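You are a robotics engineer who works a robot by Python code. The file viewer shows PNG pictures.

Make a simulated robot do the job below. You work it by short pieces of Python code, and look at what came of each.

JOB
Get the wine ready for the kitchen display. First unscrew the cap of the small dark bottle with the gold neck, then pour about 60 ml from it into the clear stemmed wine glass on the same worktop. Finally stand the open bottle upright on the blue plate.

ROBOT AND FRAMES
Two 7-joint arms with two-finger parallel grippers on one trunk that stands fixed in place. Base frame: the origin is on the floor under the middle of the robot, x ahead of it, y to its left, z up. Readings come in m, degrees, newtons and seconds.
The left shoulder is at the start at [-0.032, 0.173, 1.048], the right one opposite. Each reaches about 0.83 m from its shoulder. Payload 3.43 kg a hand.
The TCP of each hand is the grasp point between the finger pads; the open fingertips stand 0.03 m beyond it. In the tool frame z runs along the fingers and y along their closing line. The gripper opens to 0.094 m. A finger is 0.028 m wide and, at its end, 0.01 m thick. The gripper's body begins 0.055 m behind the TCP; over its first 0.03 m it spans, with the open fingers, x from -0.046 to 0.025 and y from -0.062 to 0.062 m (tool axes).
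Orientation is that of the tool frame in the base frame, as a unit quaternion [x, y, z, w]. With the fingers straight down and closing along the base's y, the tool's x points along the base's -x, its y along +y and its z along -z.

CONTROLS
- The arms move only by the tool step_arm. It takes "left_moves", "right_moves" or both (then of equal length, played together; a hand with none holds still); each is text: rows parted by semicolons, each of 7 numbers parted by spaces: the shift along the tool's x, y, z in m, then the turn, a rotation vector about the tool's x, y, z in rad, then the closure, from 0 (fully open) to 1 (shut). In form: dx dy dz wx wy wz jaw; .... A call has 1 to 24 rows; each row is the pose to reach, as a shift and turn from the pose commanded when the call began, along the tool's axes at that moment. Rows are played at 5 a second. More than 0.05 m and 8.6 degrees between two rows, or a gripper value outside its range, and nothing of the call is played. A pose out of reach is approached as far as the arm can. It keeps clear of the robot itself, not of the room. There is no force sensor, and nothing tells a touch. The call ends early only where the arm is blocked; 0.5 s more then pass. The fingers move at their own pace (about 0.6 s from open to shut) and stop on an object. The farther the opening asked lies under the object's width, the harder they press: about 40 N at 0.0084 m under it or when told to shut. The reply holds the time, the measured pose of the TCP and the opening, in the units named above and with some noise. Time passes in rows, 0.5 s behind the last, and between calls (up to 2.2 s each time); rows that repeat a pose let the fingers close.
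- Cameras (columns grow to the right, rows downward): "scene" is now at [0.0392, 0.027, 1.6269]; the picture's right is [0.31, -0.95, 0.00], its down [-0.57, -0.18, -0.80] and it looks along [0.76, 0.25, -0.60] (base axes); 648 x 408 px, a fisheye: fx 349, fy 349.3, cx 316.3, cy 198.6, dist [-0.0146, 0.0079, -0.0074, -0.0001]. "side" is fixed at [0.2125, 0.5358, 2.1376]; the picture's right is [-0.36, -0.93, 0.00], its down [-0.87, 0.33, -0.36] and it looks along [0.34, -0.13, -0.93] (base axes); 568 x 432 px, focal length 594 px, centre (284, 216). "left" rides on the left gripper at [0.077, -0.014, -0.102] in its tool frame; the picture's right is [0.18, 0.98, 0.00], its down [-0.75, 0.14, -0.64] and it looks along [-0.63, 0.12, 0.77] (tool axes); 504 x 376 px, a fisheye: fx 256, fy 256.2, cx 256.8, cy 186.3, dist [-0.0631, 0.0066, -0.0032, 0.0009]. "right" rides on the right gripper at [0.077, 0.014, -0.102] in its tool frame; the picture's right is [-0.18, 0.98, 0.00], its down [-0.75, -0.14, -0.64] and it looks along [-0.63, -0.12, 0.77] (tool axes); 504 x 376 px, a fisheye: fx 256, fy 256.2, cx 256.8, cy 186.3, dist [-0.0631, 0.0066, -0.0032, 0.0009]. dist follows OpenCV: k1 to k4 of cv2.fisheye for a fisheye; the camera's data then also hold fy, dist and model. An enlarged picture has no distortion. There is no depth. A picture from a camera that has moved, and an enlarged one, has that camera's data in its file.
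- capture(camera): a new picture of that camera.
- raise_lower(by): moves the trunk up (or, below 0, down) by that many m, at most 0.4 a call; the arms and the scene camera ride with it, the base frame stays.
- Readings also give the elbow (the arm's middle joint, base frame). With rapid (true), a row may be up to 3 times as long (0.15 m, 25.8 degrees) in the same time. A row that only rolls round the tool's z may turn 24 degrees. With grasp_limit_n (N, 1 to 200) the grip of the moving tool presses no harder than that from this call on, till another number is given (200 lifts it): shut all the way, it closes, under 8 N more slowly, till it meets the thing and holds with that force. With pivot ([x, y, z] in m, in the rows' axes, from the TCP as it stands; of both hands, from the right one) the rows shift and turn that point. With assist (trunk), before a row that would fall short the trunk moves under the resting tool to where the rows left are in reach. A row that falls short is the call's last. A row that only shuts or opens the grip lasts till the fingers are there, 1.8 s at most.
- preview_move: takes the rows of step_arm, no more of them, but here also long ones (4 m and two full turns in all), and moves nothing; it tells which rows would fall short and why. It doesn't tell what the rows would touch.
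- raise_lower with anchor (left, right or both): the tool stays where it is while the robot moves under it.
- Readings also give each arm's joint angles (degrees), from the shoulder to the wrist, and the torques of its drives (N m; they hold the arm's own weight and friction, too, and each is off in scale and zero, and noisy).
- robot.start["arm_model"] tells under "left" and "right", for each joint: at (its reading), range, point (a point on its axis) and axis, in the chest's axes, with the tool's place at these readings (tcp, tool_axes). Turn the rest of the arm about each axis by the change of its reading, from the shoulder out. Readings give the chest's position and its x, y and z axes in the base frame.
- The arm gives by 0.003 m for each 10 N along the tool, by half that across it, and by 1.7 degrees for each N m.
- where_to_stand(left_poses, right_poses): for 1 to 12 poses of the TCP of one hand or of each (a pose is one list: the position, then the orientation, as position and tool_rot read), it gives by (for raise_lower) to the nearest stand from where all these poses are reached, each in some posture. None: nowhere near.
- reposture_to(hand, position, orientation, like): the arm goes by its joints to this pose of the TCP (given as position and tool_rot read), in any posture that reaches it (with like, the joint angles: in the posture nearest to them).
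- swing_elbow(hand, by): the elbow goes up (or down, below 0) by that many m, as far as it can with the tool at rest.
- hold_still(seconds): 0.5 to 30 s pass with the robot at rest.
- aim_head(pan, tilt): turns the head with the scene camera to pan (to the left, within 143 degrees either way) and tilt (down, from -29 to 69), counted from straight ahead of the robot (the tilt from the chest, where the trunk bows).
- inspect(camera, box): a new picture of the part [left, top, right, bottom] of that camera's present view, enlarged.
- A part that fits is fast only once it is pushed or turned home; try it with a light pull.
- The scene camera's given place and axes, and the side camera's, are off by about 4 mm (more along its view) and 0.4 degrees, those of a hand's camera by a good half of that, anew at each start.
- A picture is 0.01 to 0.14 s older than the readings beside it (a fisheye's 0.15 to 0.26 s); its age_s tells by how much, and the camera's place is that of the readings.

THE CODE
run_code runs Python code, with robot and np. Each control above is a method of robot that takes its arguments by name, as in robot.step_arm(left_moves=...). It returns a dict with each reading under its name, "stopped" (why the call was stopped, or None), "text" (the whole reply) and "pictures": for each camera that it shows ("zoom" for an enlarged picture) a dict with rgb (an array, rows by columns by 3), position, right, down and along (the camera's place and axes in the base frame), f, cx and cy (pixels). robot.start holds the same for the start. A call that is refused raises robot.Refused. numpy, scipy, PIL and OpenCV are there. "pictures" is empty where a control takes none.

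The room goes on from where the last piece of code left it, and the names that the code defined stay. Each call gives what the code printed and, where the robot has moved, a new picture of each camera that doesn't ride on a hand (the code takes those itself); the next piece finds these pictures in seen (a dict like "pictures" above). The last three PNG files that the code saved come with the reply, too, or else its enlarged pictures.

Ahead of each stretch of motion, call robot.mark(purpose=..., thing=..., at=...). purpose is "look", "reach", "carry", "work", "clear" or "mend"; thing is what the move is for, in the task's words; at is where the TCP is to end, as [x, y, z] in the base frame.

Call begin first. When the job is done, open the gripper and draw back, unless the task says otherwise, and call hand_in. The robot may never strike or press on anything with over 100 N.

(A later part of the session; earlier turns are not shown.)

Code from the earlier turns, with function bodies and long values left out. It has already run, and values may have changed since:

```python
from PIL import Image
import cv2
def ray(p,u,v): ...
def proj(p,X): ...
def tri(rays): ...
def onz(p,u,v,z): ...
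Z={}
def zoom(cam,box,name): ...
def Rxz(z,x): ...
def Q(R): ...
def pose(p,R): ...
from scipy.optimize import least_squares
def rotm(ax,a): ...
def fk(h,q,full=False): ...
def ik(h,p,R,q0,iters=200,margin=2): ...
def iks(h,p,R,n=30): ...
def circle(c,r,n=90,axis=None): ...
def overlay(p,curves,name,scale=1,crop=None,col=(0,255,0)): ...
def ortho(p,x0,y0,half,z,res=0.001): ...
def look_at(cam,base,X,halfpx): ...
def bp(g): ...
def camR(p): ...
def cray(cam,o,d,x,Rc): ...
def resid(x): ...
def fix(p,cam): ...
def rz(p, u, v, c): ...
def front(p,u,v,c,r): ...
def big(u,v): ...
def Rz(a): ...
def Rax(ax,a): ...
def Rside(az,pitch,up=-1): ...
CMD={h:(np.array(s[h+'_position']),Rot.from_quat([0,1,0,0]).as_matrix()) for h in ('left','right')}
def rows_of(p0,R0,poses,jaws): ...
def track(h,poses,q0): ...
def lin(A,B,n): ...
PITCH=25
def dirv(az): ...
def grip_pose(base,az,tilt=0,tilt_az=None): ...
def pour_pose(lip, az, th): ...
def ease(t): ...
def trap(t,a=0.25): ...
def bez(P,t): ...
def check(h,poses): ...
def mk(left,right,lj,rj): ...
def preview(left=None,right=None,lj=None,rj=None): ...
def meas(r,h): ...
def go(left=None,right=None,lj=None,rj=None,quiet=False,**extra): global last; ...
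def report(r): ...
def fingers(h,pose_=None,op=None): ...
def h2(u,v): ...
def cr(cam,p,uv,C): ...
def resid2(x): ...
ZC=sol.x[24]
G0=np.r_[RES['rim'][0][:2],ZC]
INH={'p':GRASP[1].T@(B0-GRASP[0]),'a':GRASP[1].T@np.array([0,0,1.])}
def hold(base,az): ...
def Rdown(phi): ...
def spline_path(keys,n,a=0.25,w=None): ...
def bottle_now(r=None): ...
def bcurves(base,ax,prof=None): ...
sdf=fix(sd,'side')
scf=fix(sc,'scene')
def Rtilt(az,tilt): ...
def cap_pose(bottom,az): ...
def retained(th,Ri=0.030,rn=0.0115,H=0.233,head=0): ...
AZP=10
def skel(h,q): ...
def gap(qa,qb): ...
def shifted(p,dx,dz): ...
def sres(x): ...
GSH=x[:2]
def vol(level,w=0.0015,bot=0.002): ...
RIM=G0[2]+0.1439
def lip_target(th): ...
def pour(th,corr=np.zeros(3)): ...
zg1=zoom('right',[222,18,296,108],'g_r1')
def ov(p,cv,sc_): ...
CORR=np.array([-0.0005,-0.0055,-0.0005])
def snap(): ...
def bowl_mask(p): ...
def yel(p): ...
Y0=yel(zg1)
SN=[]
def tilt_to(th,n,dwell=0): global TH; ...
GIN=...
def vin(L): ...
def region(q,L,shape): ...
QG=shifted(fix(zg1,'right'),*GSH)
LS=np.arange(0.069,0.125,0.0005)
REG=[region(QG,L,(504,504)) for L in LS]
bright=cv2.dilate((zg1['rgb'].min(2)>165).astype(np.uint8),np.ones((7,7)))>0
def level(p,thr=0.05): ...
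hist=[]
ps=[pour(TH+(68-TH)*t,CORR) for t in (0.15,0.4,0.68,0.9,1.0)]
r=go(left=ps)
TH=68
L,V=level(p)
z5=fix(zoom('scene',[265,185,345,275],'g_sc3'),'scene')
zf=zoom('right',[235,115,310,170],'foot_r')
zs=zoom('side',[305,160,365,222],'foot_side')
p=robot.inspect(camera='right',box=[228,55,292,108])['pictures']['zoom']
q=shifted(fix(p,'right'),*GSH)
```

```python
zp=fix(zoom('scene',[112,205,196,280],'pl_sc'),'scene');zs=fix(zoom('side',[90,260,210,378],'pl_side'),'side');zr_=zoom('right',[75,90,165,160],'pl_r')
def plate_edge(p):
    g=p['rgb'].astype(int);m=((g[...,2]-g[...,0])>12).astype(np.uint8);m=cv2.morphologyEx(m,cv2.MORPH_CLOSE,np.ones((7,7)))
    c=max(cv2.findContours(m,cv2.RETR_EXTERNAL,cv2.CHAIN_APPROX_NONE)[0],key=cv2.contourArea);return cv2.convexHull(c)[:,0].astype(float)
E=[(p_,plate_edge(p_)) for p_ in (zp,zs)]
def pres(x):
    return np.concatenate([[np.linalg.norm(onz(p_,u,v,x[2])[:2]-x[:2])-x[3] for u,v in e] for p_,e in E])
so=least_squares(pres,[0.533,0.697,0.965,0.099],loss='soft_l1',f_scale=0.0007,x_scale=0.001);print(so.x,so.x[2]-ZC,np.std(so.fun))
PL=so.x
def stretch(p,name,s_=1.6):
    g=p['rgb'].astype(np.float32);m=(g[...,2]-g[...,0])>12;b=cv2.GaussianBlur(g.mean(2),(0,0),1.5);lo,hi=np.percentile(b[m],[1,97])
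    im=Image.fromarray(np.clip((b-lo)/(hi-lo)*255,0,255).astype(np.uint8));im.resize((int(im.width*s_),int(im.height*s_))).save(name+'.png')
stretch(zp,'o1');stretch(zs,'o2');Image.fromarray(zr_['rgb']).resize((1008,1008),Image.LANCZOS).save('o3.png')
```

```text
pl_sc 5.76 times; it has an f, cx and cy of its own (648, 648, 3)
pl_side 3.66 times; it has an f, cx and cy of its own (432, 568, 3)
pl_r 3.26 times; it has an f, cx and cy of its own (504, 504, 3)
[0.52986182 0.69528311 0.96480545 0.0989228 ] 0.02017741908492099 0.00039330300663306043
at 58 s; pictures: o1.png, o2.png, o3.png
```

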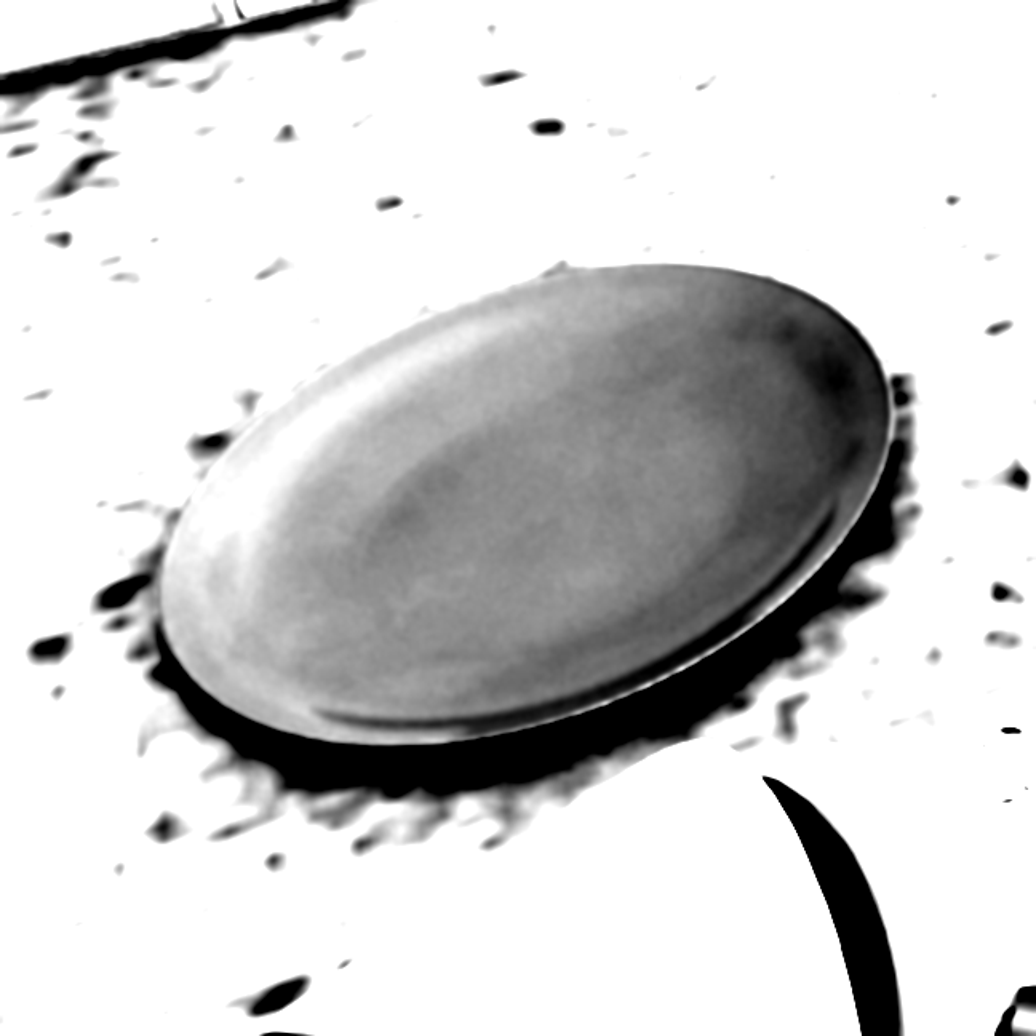

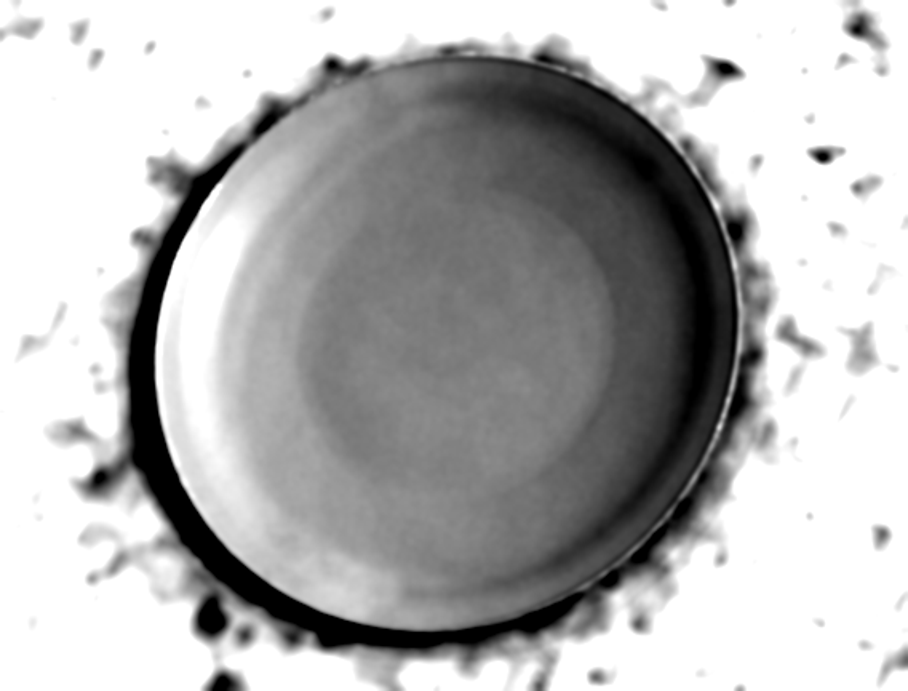

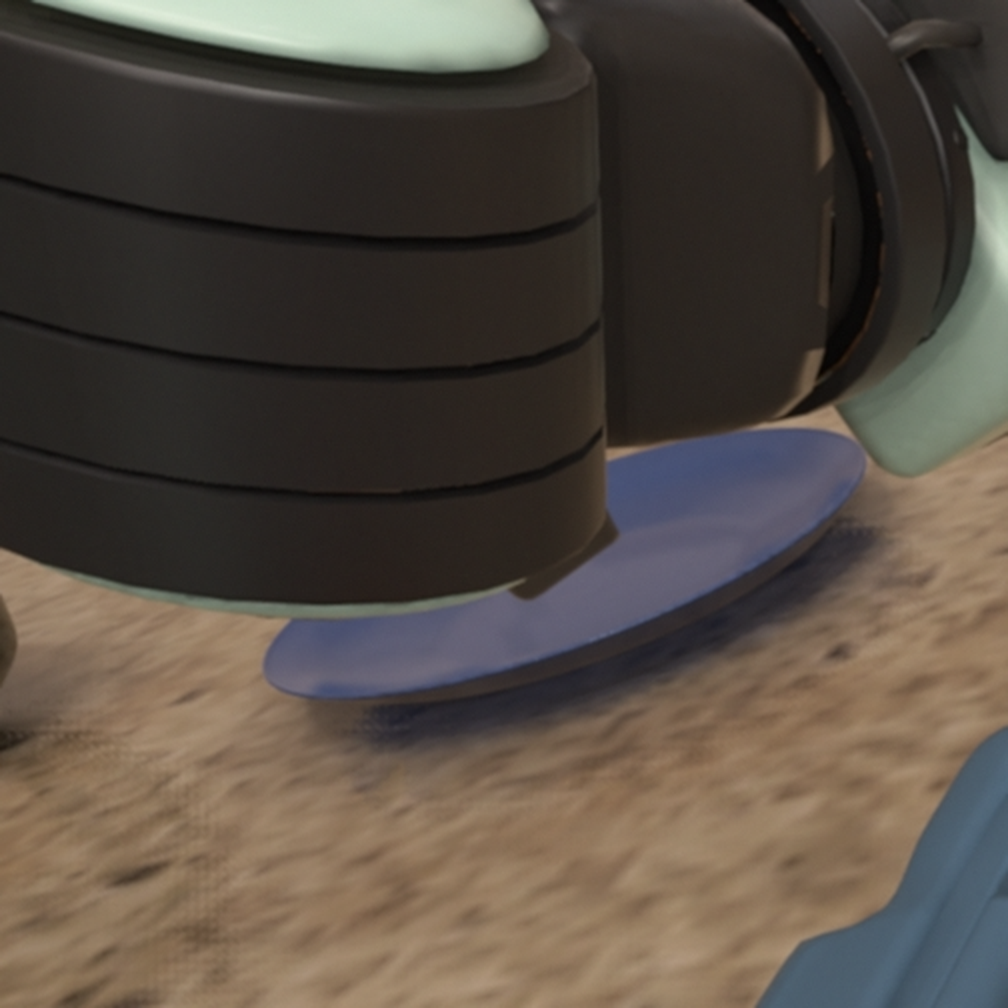

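```python
e1=np.array([(745,480),(722,425),(360,550),(395,487),(470,428),(700,555),(620,603)])/1.6
e2=np.array([(298,350),(612,340),(490,188),(440,497),(350,235),(570,450),(570,225),(340,455)])/1.6
for EE in ([(zp,e1),(zs,e2)],[(zs,e2)],[(zp,e1)]):
    f=lambda x:np.concatenate([[np.linalg.norm(onz(p_,u,v,x[0])[:2]-PL[:2])-x[1] for u,v in e] for p_,e in EE])
    so=least_squares(f,[0.95,0.053],x_scale=0.001);print(so.x[0]-ZC,so.x[1],np.std(so.fun))
AZPL=40
A=CMD['left'];n=24
b0=A[0]+A[1]@INH['p']
END=hold([PL[0],PL[1],ZC+0.014],AZPL)
tt=np.arange(1,n+1)/n
ths=68*(1-trap(np.clip(tt*n/13,0,1),0.3))
ss=trap(np.clip((tt*n-2)/(n-2),0,1),0.35)
ctrl=[A[0],A[0]+[0.0,0.07,0.035],END[0]+[0.03,-0.06,0.075],END[0]+[0,0,0.06],END[0]]
pathP=[]
for th,u in zip(ths,ss):
    az=AZP+(AZPL-AZP)*u
    pathP.append((bez(ctrl,float(u)),Rax(dirv(az),th)@Rside(az,PITCH)))
qL=last['left_joint angles'];qR=last['right_joint angles']
for (q,e,el),(p,R) in zip(track('left',pathP,qL),pathP):
    b=p+R@INH['p'];a_=R@INH['a'];side=np.cross(np.cross(a_,[0,0,-1]),a_);side/=max(np.linalg.norm(side),1e-6)
    pts=np.array([b+a_*h+side*r for h,r in [(0,.0325),(0.06,.0325),(0.12,.0325),(0.15,.0235),(0.176,.0147),(0.195,.0145),(0.2084,.0165),(0.233,.0133)]])
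    rr=np.linalg.norm(pts[:,:2]-G0[:2],axis=1);d=np.hypot(np.maximum(rr-0.028,0),np.maximum(pts[:,2]-RIM,0)).min()
    cam=p+R@[0.085,0,-0.11]
    print(round(np.degrees(np.arccos(a_[2]))),p.round(3),q.round(),round(e,4),'low',round(pts[0,2]-ZC,3),'to plate',round(np.linalg.norm(b[:2]-PL[:2]),3),'glass',round(d,3),'cam',round(cam[2]-ZC-0.02,3),el.round(2))
preview(left=pathP)
```

```text
0.008612066205976099 0.052966303647152796 0.001575845920825279
0.007445326163500798 0.05390432556742359 0.0009612142475930356
0.00875764468996687 0.051936436152827725 0.0014983467040743123
67 [0.606 0.396 1.077] [  35.   35.   39.   91. -147.   53.   48.] 0.0 low 0.067 to plate 0.225 glass 0.018 cam 0.1 [0.17 0.35 1.23]
64 [0.606 0.396 1.077] [  36.   35.   40.   91. -146.   52.   50.] 0.0 low 0.064 to plate 0.227 glass 0.023 cam 0.099 [0.17 0.35 1.23]
59 [0.606 0.397 1.077] [  37.   35.   41.   90. -143.   50.   51.] 0.0 low 0.059 to plate 0.229 glass 0.033 cam 0.097 [0.16 0.36 1.23]
52 [0.606 0.401 1.079] [  39.   34.   43.   89. -139.   46.   54.] 0.0 low 0.054 to plate 0.231 glass 0.049 cam 0.096 [0.16 0.36 1.23]
45 [0.606 0.408 1.082] [  41.   34.   45.   88. -135.   43.   56.] 0.0 low 0.051 to plate 0.232 glass 0.066 cam 0.096 [0.15 0.36 1.23]
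37 [0.605 0.419 1.086] [  43.   33.   46.   86. -130.   39.   58.] 0.0 low 0.05 to plate 0.23 glass 0.083 cam 0.097 [0.15 0.37 1.23]
30 [0.603 0.434 1.091] [  45.   33.   48.   83. -124.   34.   58.] 0.0 low 0.051 to plate 0.225 glass 0.105 cam 0.1 [0.14 0.37 1.23]
23 [0.6   0.454 1.096] [  48.   32.   49.   81. -117.   30.   58.] 0.0 low 0.055 to plate 0.215 glass 0.128 cam 0.103 [0.13 0.38 1.24]
15 [0.595 0.479 1.101] [  51.   32.   50.   77. -108.   25.   55.] 0.0 low 0.06 to plate 0.201 glass 0.157 cam 0.107 [0.13 0.38 1.23]
8 [0.588 0.508 1.106] [ 54.  33.  51.  73. -97.  22.  49.] 0.0 low 0.066 to plate 0.182 glass 0.191 cam 0.111 [0.12 0.39 1.23]
4 [0.58  0.539 1.109] [ 57.  34.  53.  69. -87.  21.  42.] 0.0 low 0.071 to plate 0.158 glass 0.224 cam 0.114 [0.12 0.4  1.22]
1 [0.572 0.568 1.11 ] [ 60.  36.  56.  65. -80.  21.  35.] 0.0 low 0.074 to plate 0.132 glass 0.253 cam 0.115 [0.11 0.41 1.21]
0 [0.564 0.596 1.11 ] [ 61.  38.  58.  61. -77.  22.  30.] 0.0 low 0.074 to plate 0.105 glass 0.341 cam 0.115 [0.11 0.42 1.2 ]
0 [0.556 0.621 1.108] [ 62.  40.  58.  58. -76.  23.  27.] 0.0 low 0.072 to plate 0.078 glass 0.366 cam 0.113 [0.11 0.42 1.19]
0 [0.549 0.642 1.104] [ 62.  42.  59.  55. -75.  24.  25.] 0.0 low 0.068 to plate 0.055 glass 0.388 cam 0.109 [0.11 0.43 1.19]
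0 [0.542 0.66  1.099] [ 62.  43.  58.  53. -76.  24.  25.] 0.0 low 0.062 to plate 0.036 glass 0.405 cam 0.103 [0.12 0.43 1.18]
0 [0.537 0.674 1.091] [ 62.  44.  56.  51. -77.  24.  27.] 0.0 low 0.055 to plate 0.021 glass 0.417 cam 0.096 [0.12 0.43 1.17]
0 [0.533 0.683 1.082] [ 62.  44.  54.  51. -78.  23.  30.] 0.0 low 0.046 to plate 0.011 glass 0.425 cam 0.087 [0.12 0.43 1.17]
0 [0.531 0.689 1.074] [ 61.  44.  52.  51. -81.  22.  34.] 0.0 low 0.038 to plate 0.005 glass 0.429 cam 0.079 [0.12 0.43 1.17]
0 [0.53  0.692 1.066] [ 60.  44.  49.  51. -83.  21.  39.] 0.0 low 0.03 to plate 0.002 glass 0.43 cam 0.071 [0.12 0.43 1.17]
0 [0.529 0.693 1.059] [ 60.  44.  47.  52. -86.  21.  43.] 0.0 low 0.023 to plate 0.001 glass 0.431 cam 0.064 [0.12 0.43 1.17]
0 [0.529 0.694 1.054] [ 59.  44.  46.  52. -87.  21.  46.] 0.0 low 0.018 to plate 0.0 glass 0.431 cam 0.059 [0.13 0.43 1.17]
0 [0.529 0.694 1.051] [ 59.  44.  45.  53. -89.  20.  48.] 0.0 low 0.015 to plate 0.0 glass 0.43 cam 0.056 [0.13 0.43 1.17]
0 [0.529 0.694 1.05 ] [ 59.  44.  44.  53. -89.  20.  49.] 0.0 low 0.014 to plate 0.0 glass 0.43 cam 0.055 [0.13 0.43 1.17]
left 24 rows, max step [0.032 7.679]
every row is in reach
at 58 s; pictures: scene, side
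```

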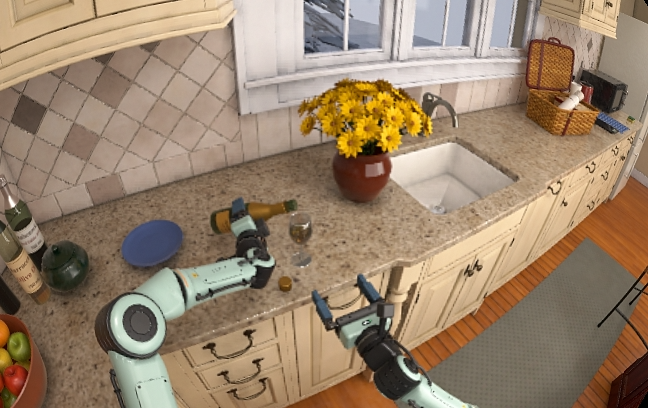

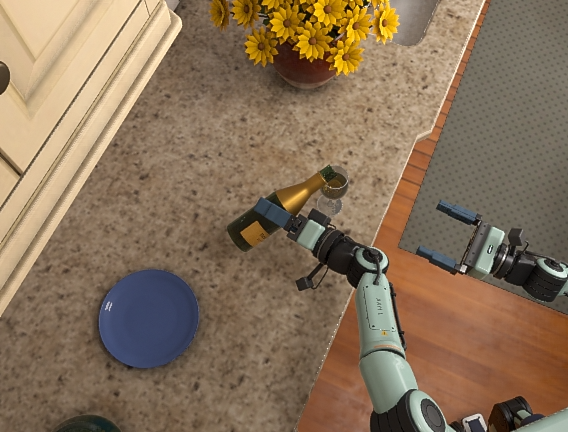

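```python
cab=tri([ray(scf,232,20),ray(sdf,181,27)]);print('cabinet corner',cab)
p=robot.capture(camera='left')['pictures']['left']
def lab(p):
    g=p['rgb'].astype(np.float32);return ((g[...,0]-g[...,2])/(g.sum(2)+20))[10:140,215:330]
cc=cv2.matchTemplate(lab(p),lab(Z['left2'])[8:-8,8:-8],cv2.TM_CCOEFF_NORMED);_,mx,_,loc=cv2.minMaxLoc(cc);print('label shift px',np.array(loc)-8,mx)
if cab[0][2]>1.33 and np.abs(np.array(loc)-8).max()<=2:
    robot.mark(purpose='carry',thing='open bottle to the blue plate',at=[float(v) for v in END[0]])
    r=go(left=pathP)
    bb=CMD['left'][0]+CMD['left'][1]@INH['p'];ba=CMD['left'][1]@INH['a']
    zr_=zoom('right',[85,85,150,150],'pl_r2');zp=fix(zoom('scene',[100,160,200,280],'pl_sc2'),'scene');zs=fix(zoom('side',[90,260,210,378],'pl_side2'),'side')
    overlay(zp,bcurves(bb,ba,[(0,0.0325),(0.1207,0.0322),(0.2084,0.0165)]),'o1',1.5);overlay(zs,bcurves(bb,ba,[(0.1207,0.0322),(0.2084,0.0165)]),'o2',1.5)
    Image.fromarray(zr_['rgb']).resize((1008,1008),Image.LANCZOS).save('o3.png')
```

```text
cabinet corner (array([0.73068919, 0.46758612, 1.52616844]), [np.float64(0.01399360728787422), np.float64(0.013993607287874507)])
label shift px [0 0] 0.8255857229232788
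t 63.6 chest [-0.0617, 0.0009, 1.051]
left [0.5276 0.6939 1.0504] err mm [-1.3  0.2  0.3] deg [-0.08  0.09 -0.08] open 0.0672 
   q [60.1, 44.5, 47.8, 53.3, -91.5, 21.6, 49.0] elbow [0.1201, 0.4335, 1.1692] 
   tq [-3.12, -23.65, 3.53, -6.46, -0.44, -1.77, 0.07]
right [0.4634 0.1083 1.0577] err mm [ 1.4  0.3 -0.3] deg [-0.16  0.2  -0.16] open 0.0938 
   q [32.4, 102.8, 96.9, 120.2, -163.6, 49.7, -133.9] elbow [0.2405, -0.2821, 0.9109] 
   tq [-3.96, -9.83, 5.41, 2.01, -0.88, -0.57, 0.04]
pl_r2 4.34 times; it has an f, cx and cy of its own (504, 504, 3)
pl_sc2 4.58 times; it has an f, cx and cy of its own (648, 648, 3)
pl_side2 3.66 times; it has an f, cx and cy of its own (432, 568, 3)
at 64 s; pictures: scene, side, o1.png, o2.png, o3.png
```

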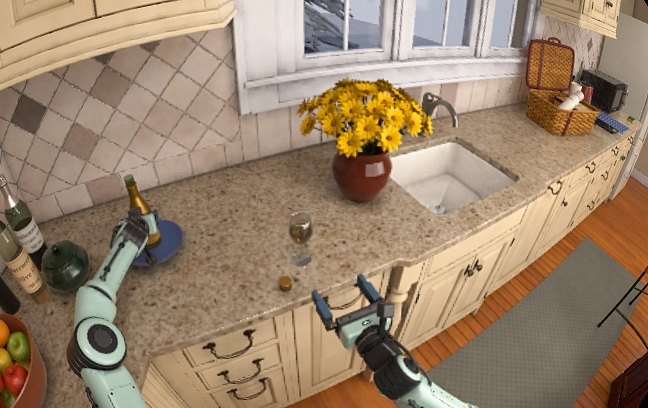

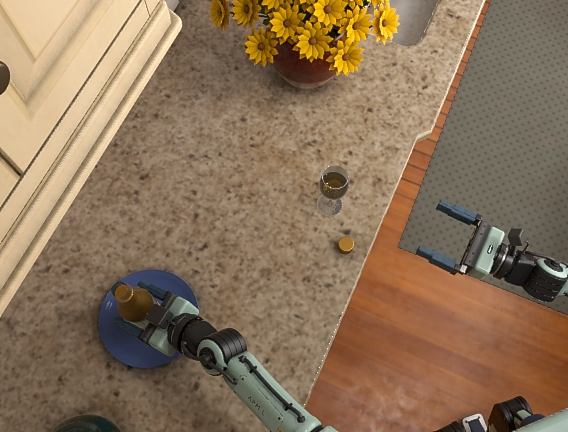

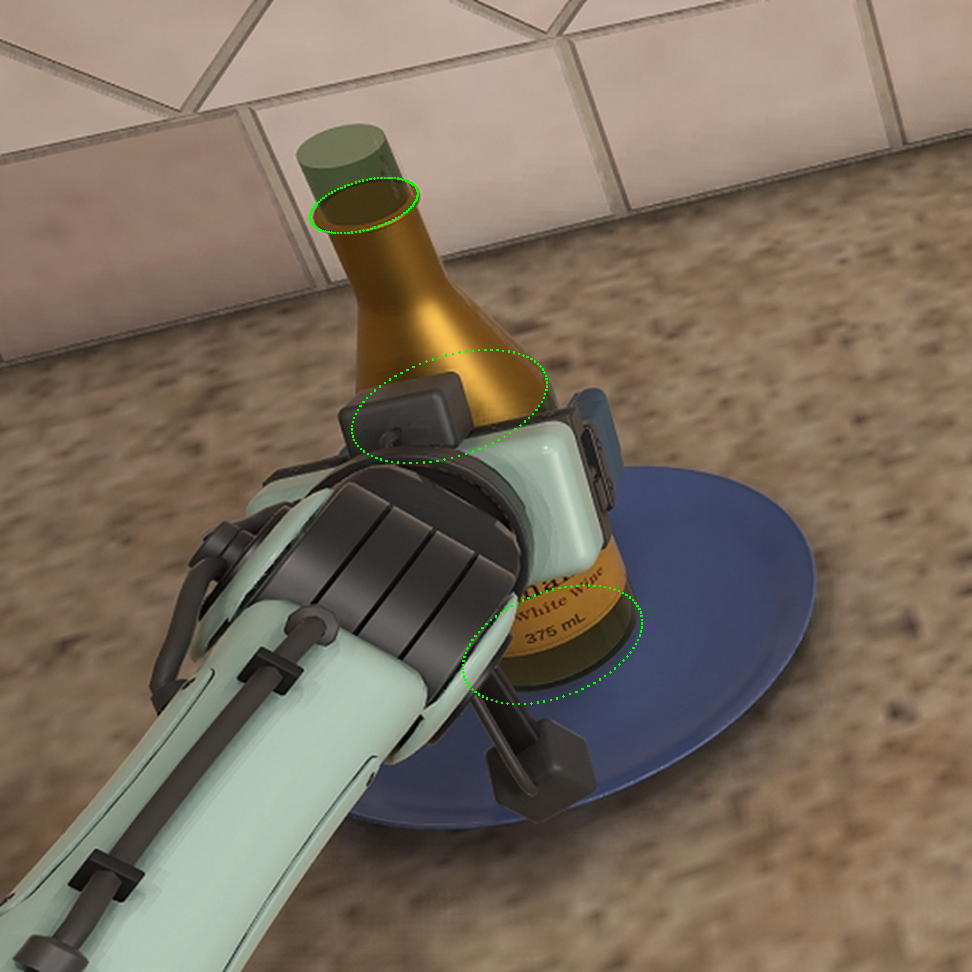

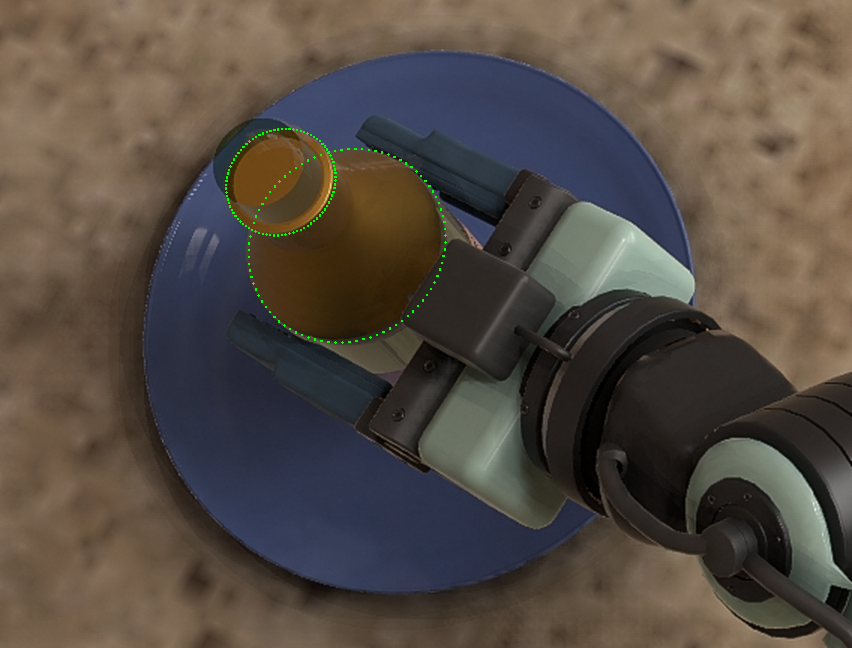

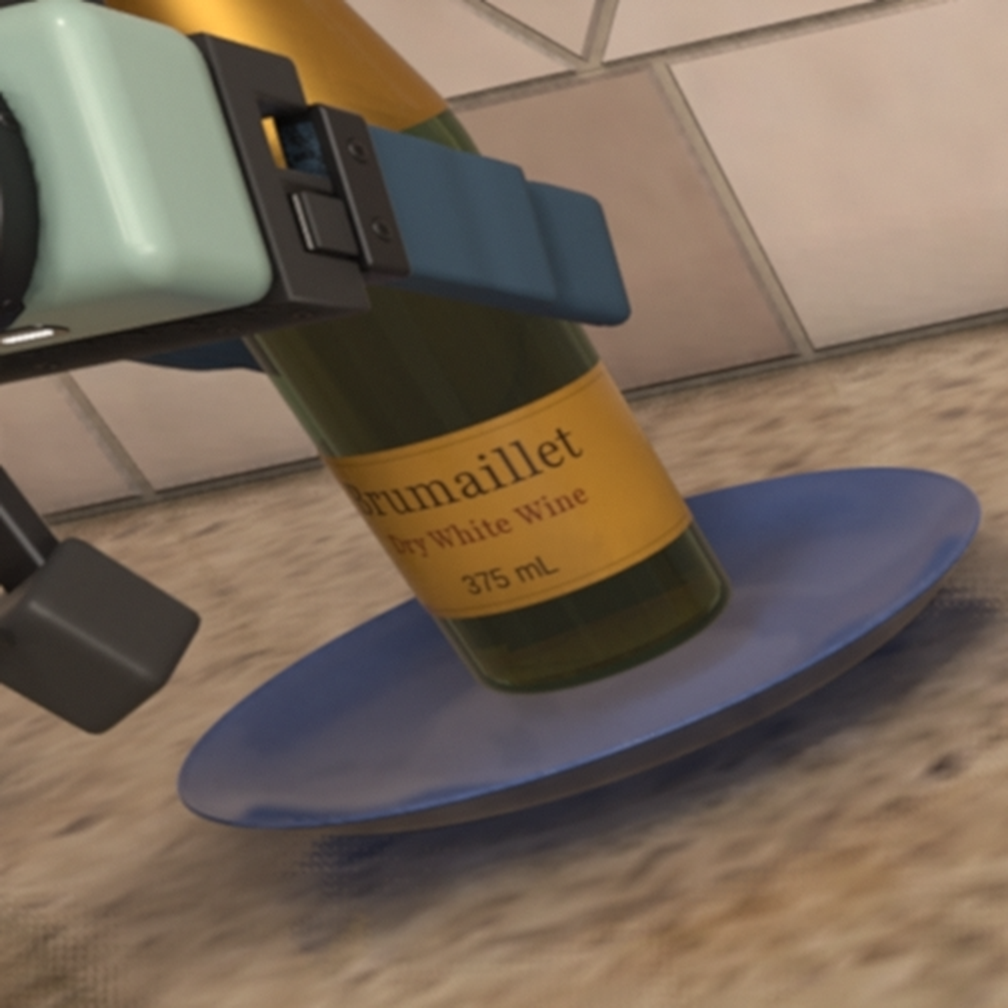

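```python
A=CMD['left']
robot.mark(purpose='carry',thing='open bottle to the blue plate',at=[float(v) for v in A[0]+[0,0,-0.008]])
r=go(left=[(A[0]+[0,0,-0.0075*t],A[1]) for t in (0.4,0.75,1)],quiet=True)
def st(r):print(r['clock'],r['left_position'],'cmd z',CMD['left'][0][2].round(4),r['left_joint torques'])
st(r)
for i in range(3):
    if r['left_joint torques'][1]>-19.8:break
    A=CMD['left'];r=go(left=[(A[0]+[0,0,-0.0018],A[1])],quiet=True);st(r)
zr_=zoom('right',[85,85,150,150],'pl_r3');Image.fromarray(zr_['rgb']).resize((1008,1008),Image.LANCZOS).save('o3.png')
```

```text
64.6 [0.5273, 0.6941, 1.0416] cmd z 1.0426 [-3.3, -22.72, 3.72, -6.38, -0.38, -1.9, 0.07]
65.1 [0.5268, 0.6945, 1.0427] cmd z 1.0408 [-2.5, -21.11, 3.14, -5.2, -0.25, -1.34, 0.13]
65.6 [0.5268, 0.6945, 1.0426] cmd z 1.039 [-2.41, -17.5, 2.35, -4.66, -0.11, -0.73, 0.13]
pl_r3 4.34 times; it has an f, cx and cy of its own (504, 504, 3)
at 66 s; pictures: scene, side, pl_r3.png, o3.png
```

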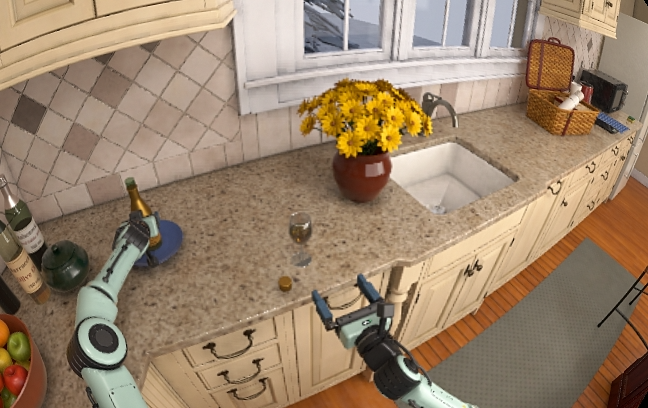

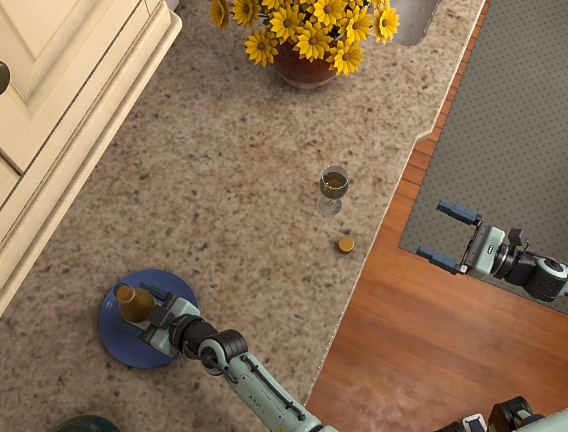

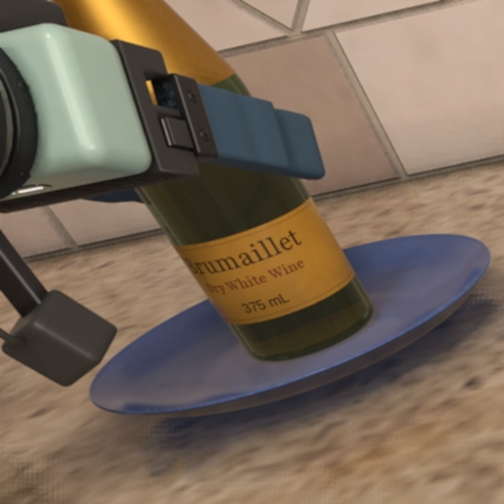

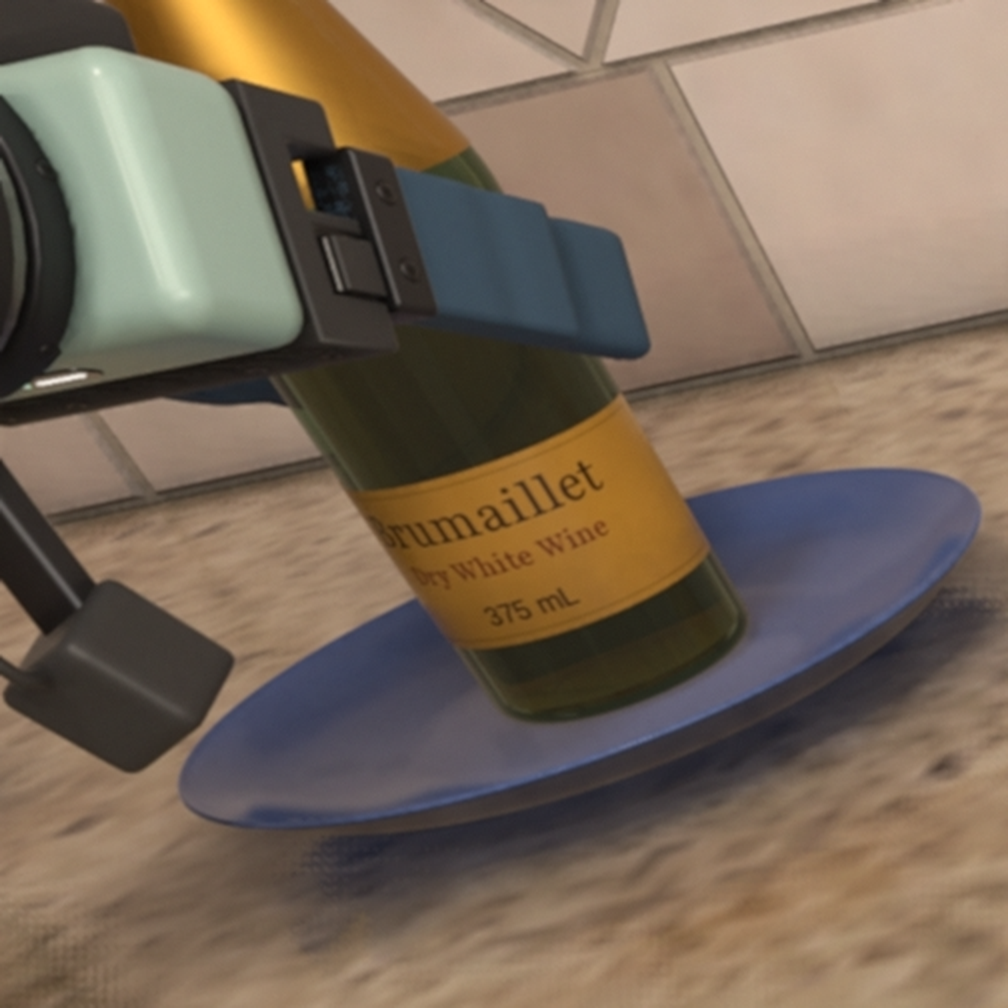

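```python
A=CMD['left'];A=(A[0]+[0,0,0.002],A[1]);n=8
endp=A[0]-0.17*A[1][:,2]+[0,0,0.015]
path=[A]*3+[(bez([A[0],A[0]-0.09*A[1][:,2],endp],float(t)),A[1]) for t in trap(np.arange(1,n+1)/n,0.35)]
lj=[0.25,0.0,0.0]+[0.0]*n
kw={k:v for k,v in mk(path,None,lj,None).items() if k[0]!='_'}
t=robot.preview_move(**kw)['text'];print(t,check('left',path))
if t.strip()=='every row is in reach':
    robot.mark(purpose='clear',thing='open bottle on the blue plate',at=[float(v) for v in endp])
    r=go(left=path,lj=lj)
    zp=fix(zoom('scene',[95,160,200,280],'fin_sc'),'scene')
    overlay(zp,bcurves(np.array([PL[0],PL[1],ZC+0.007]),np.array([0,0,1.]),[(0.1207,0.0322),(0.2084,0.0165)]),'o1',1.3)
    p=robot.inspect(camera='right',box=[228,55,292,108])['pictures']['zoom'];q=shifted(fix(p,'right'),*GSH)
    overlay(q,[circle(G0+[0,0,0.104],np.interp(0.104,GIN[:,0],GIN[:,1]),60)],'o2',1.6)
    zz=zoom('side',[190,130,390,290],'fin_side');Image.fromarray(zz['rgb']).resize((1136,864),Image.LANCZOS).save('o3.png')
```

```text
every row is in reach [0.034 0.   ]
t 68.2 chest [-0.0621, 0.0005, 1.0509]
left [0.4089 0.5932 1.1284] err mm [-2.  -1.4  0.6] deg [ 0.07  0.15 -0.12] open 0.094 
   q [86.8, 6.6, 53.8, 99.1, -121.1, 11.6, 105.4] elbow [0.0249, 0.3347, 1.3211] 
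   tq [-1.12, -11.14, 1.37, -5.99, -0.11, 0.4, 0.04]
right [0.463  0.1079 1.0578] err mm [ 1.  -0.1 -0.2] deg [-0.27  0.24 -0.05] open 0.0938 
   q [32.4, 102.8, 96.9, 120.2, -163.6, 49.7, -133.9] elbow [0.2408, -0.2806, 0.9123] 
   tq [-4.03, -9.84, 5.14, 1.71, -0.82, -0.58, 0.03]
fin_sc 4.52 times; it has an f, cx and cy of its own (648, 648, 3)
fin_side 2.70 times; it has an f, cx and cy of its own (432, 568, 3)
at 68 s; pictures: scene, side, o2.png, fin_side.png, o3.png
```

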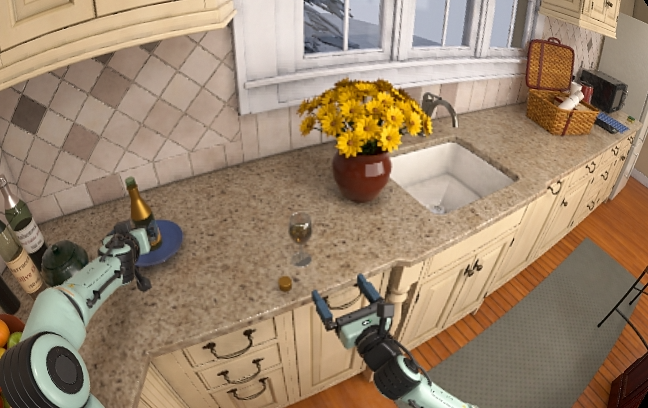

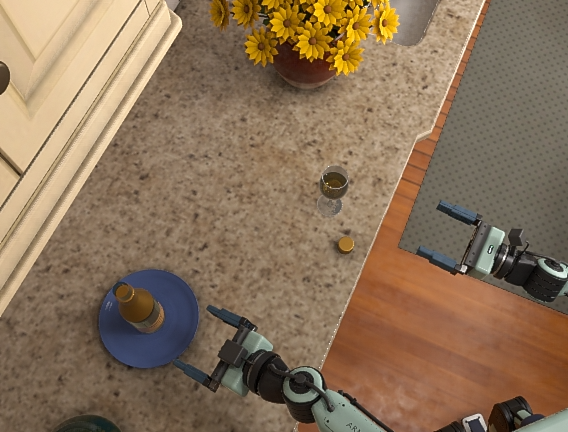

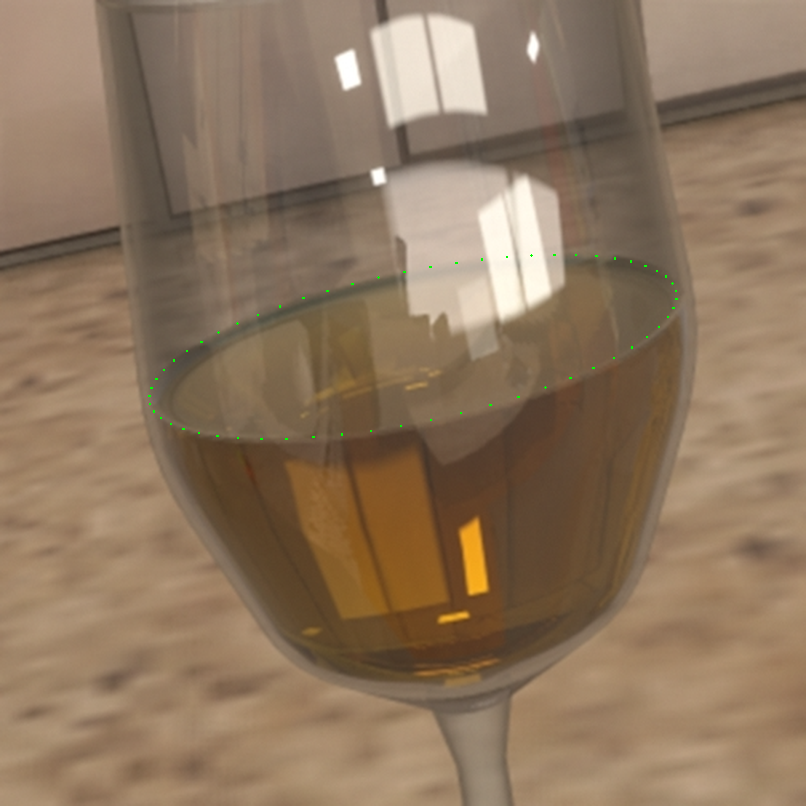

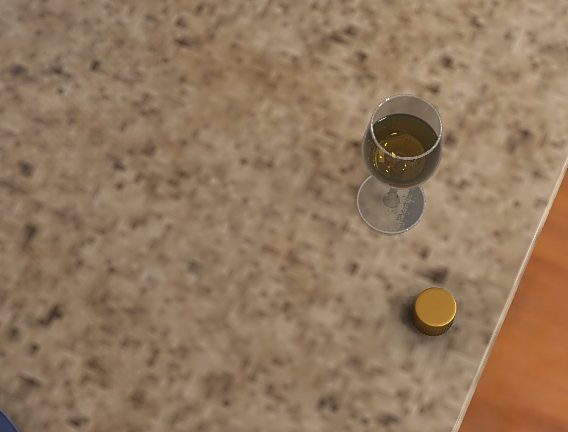

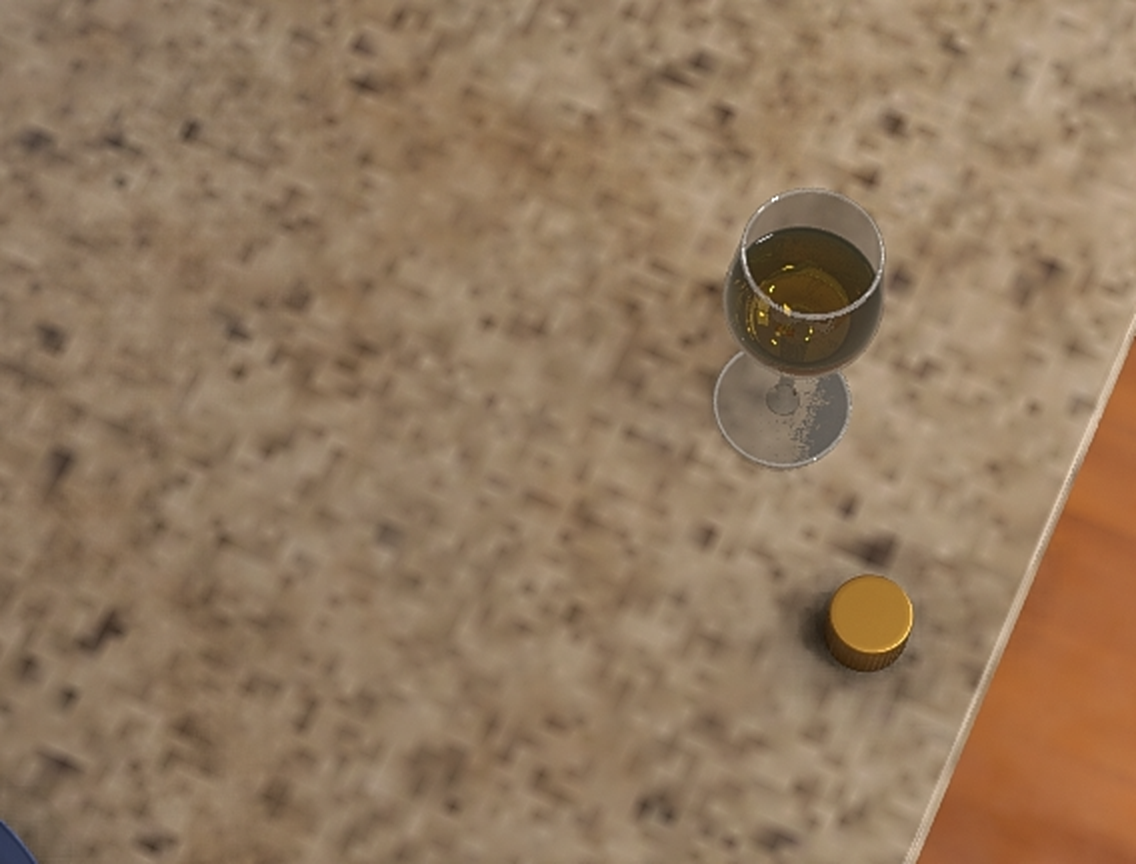

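Request:
hand_in()

```text
Handed in.
```

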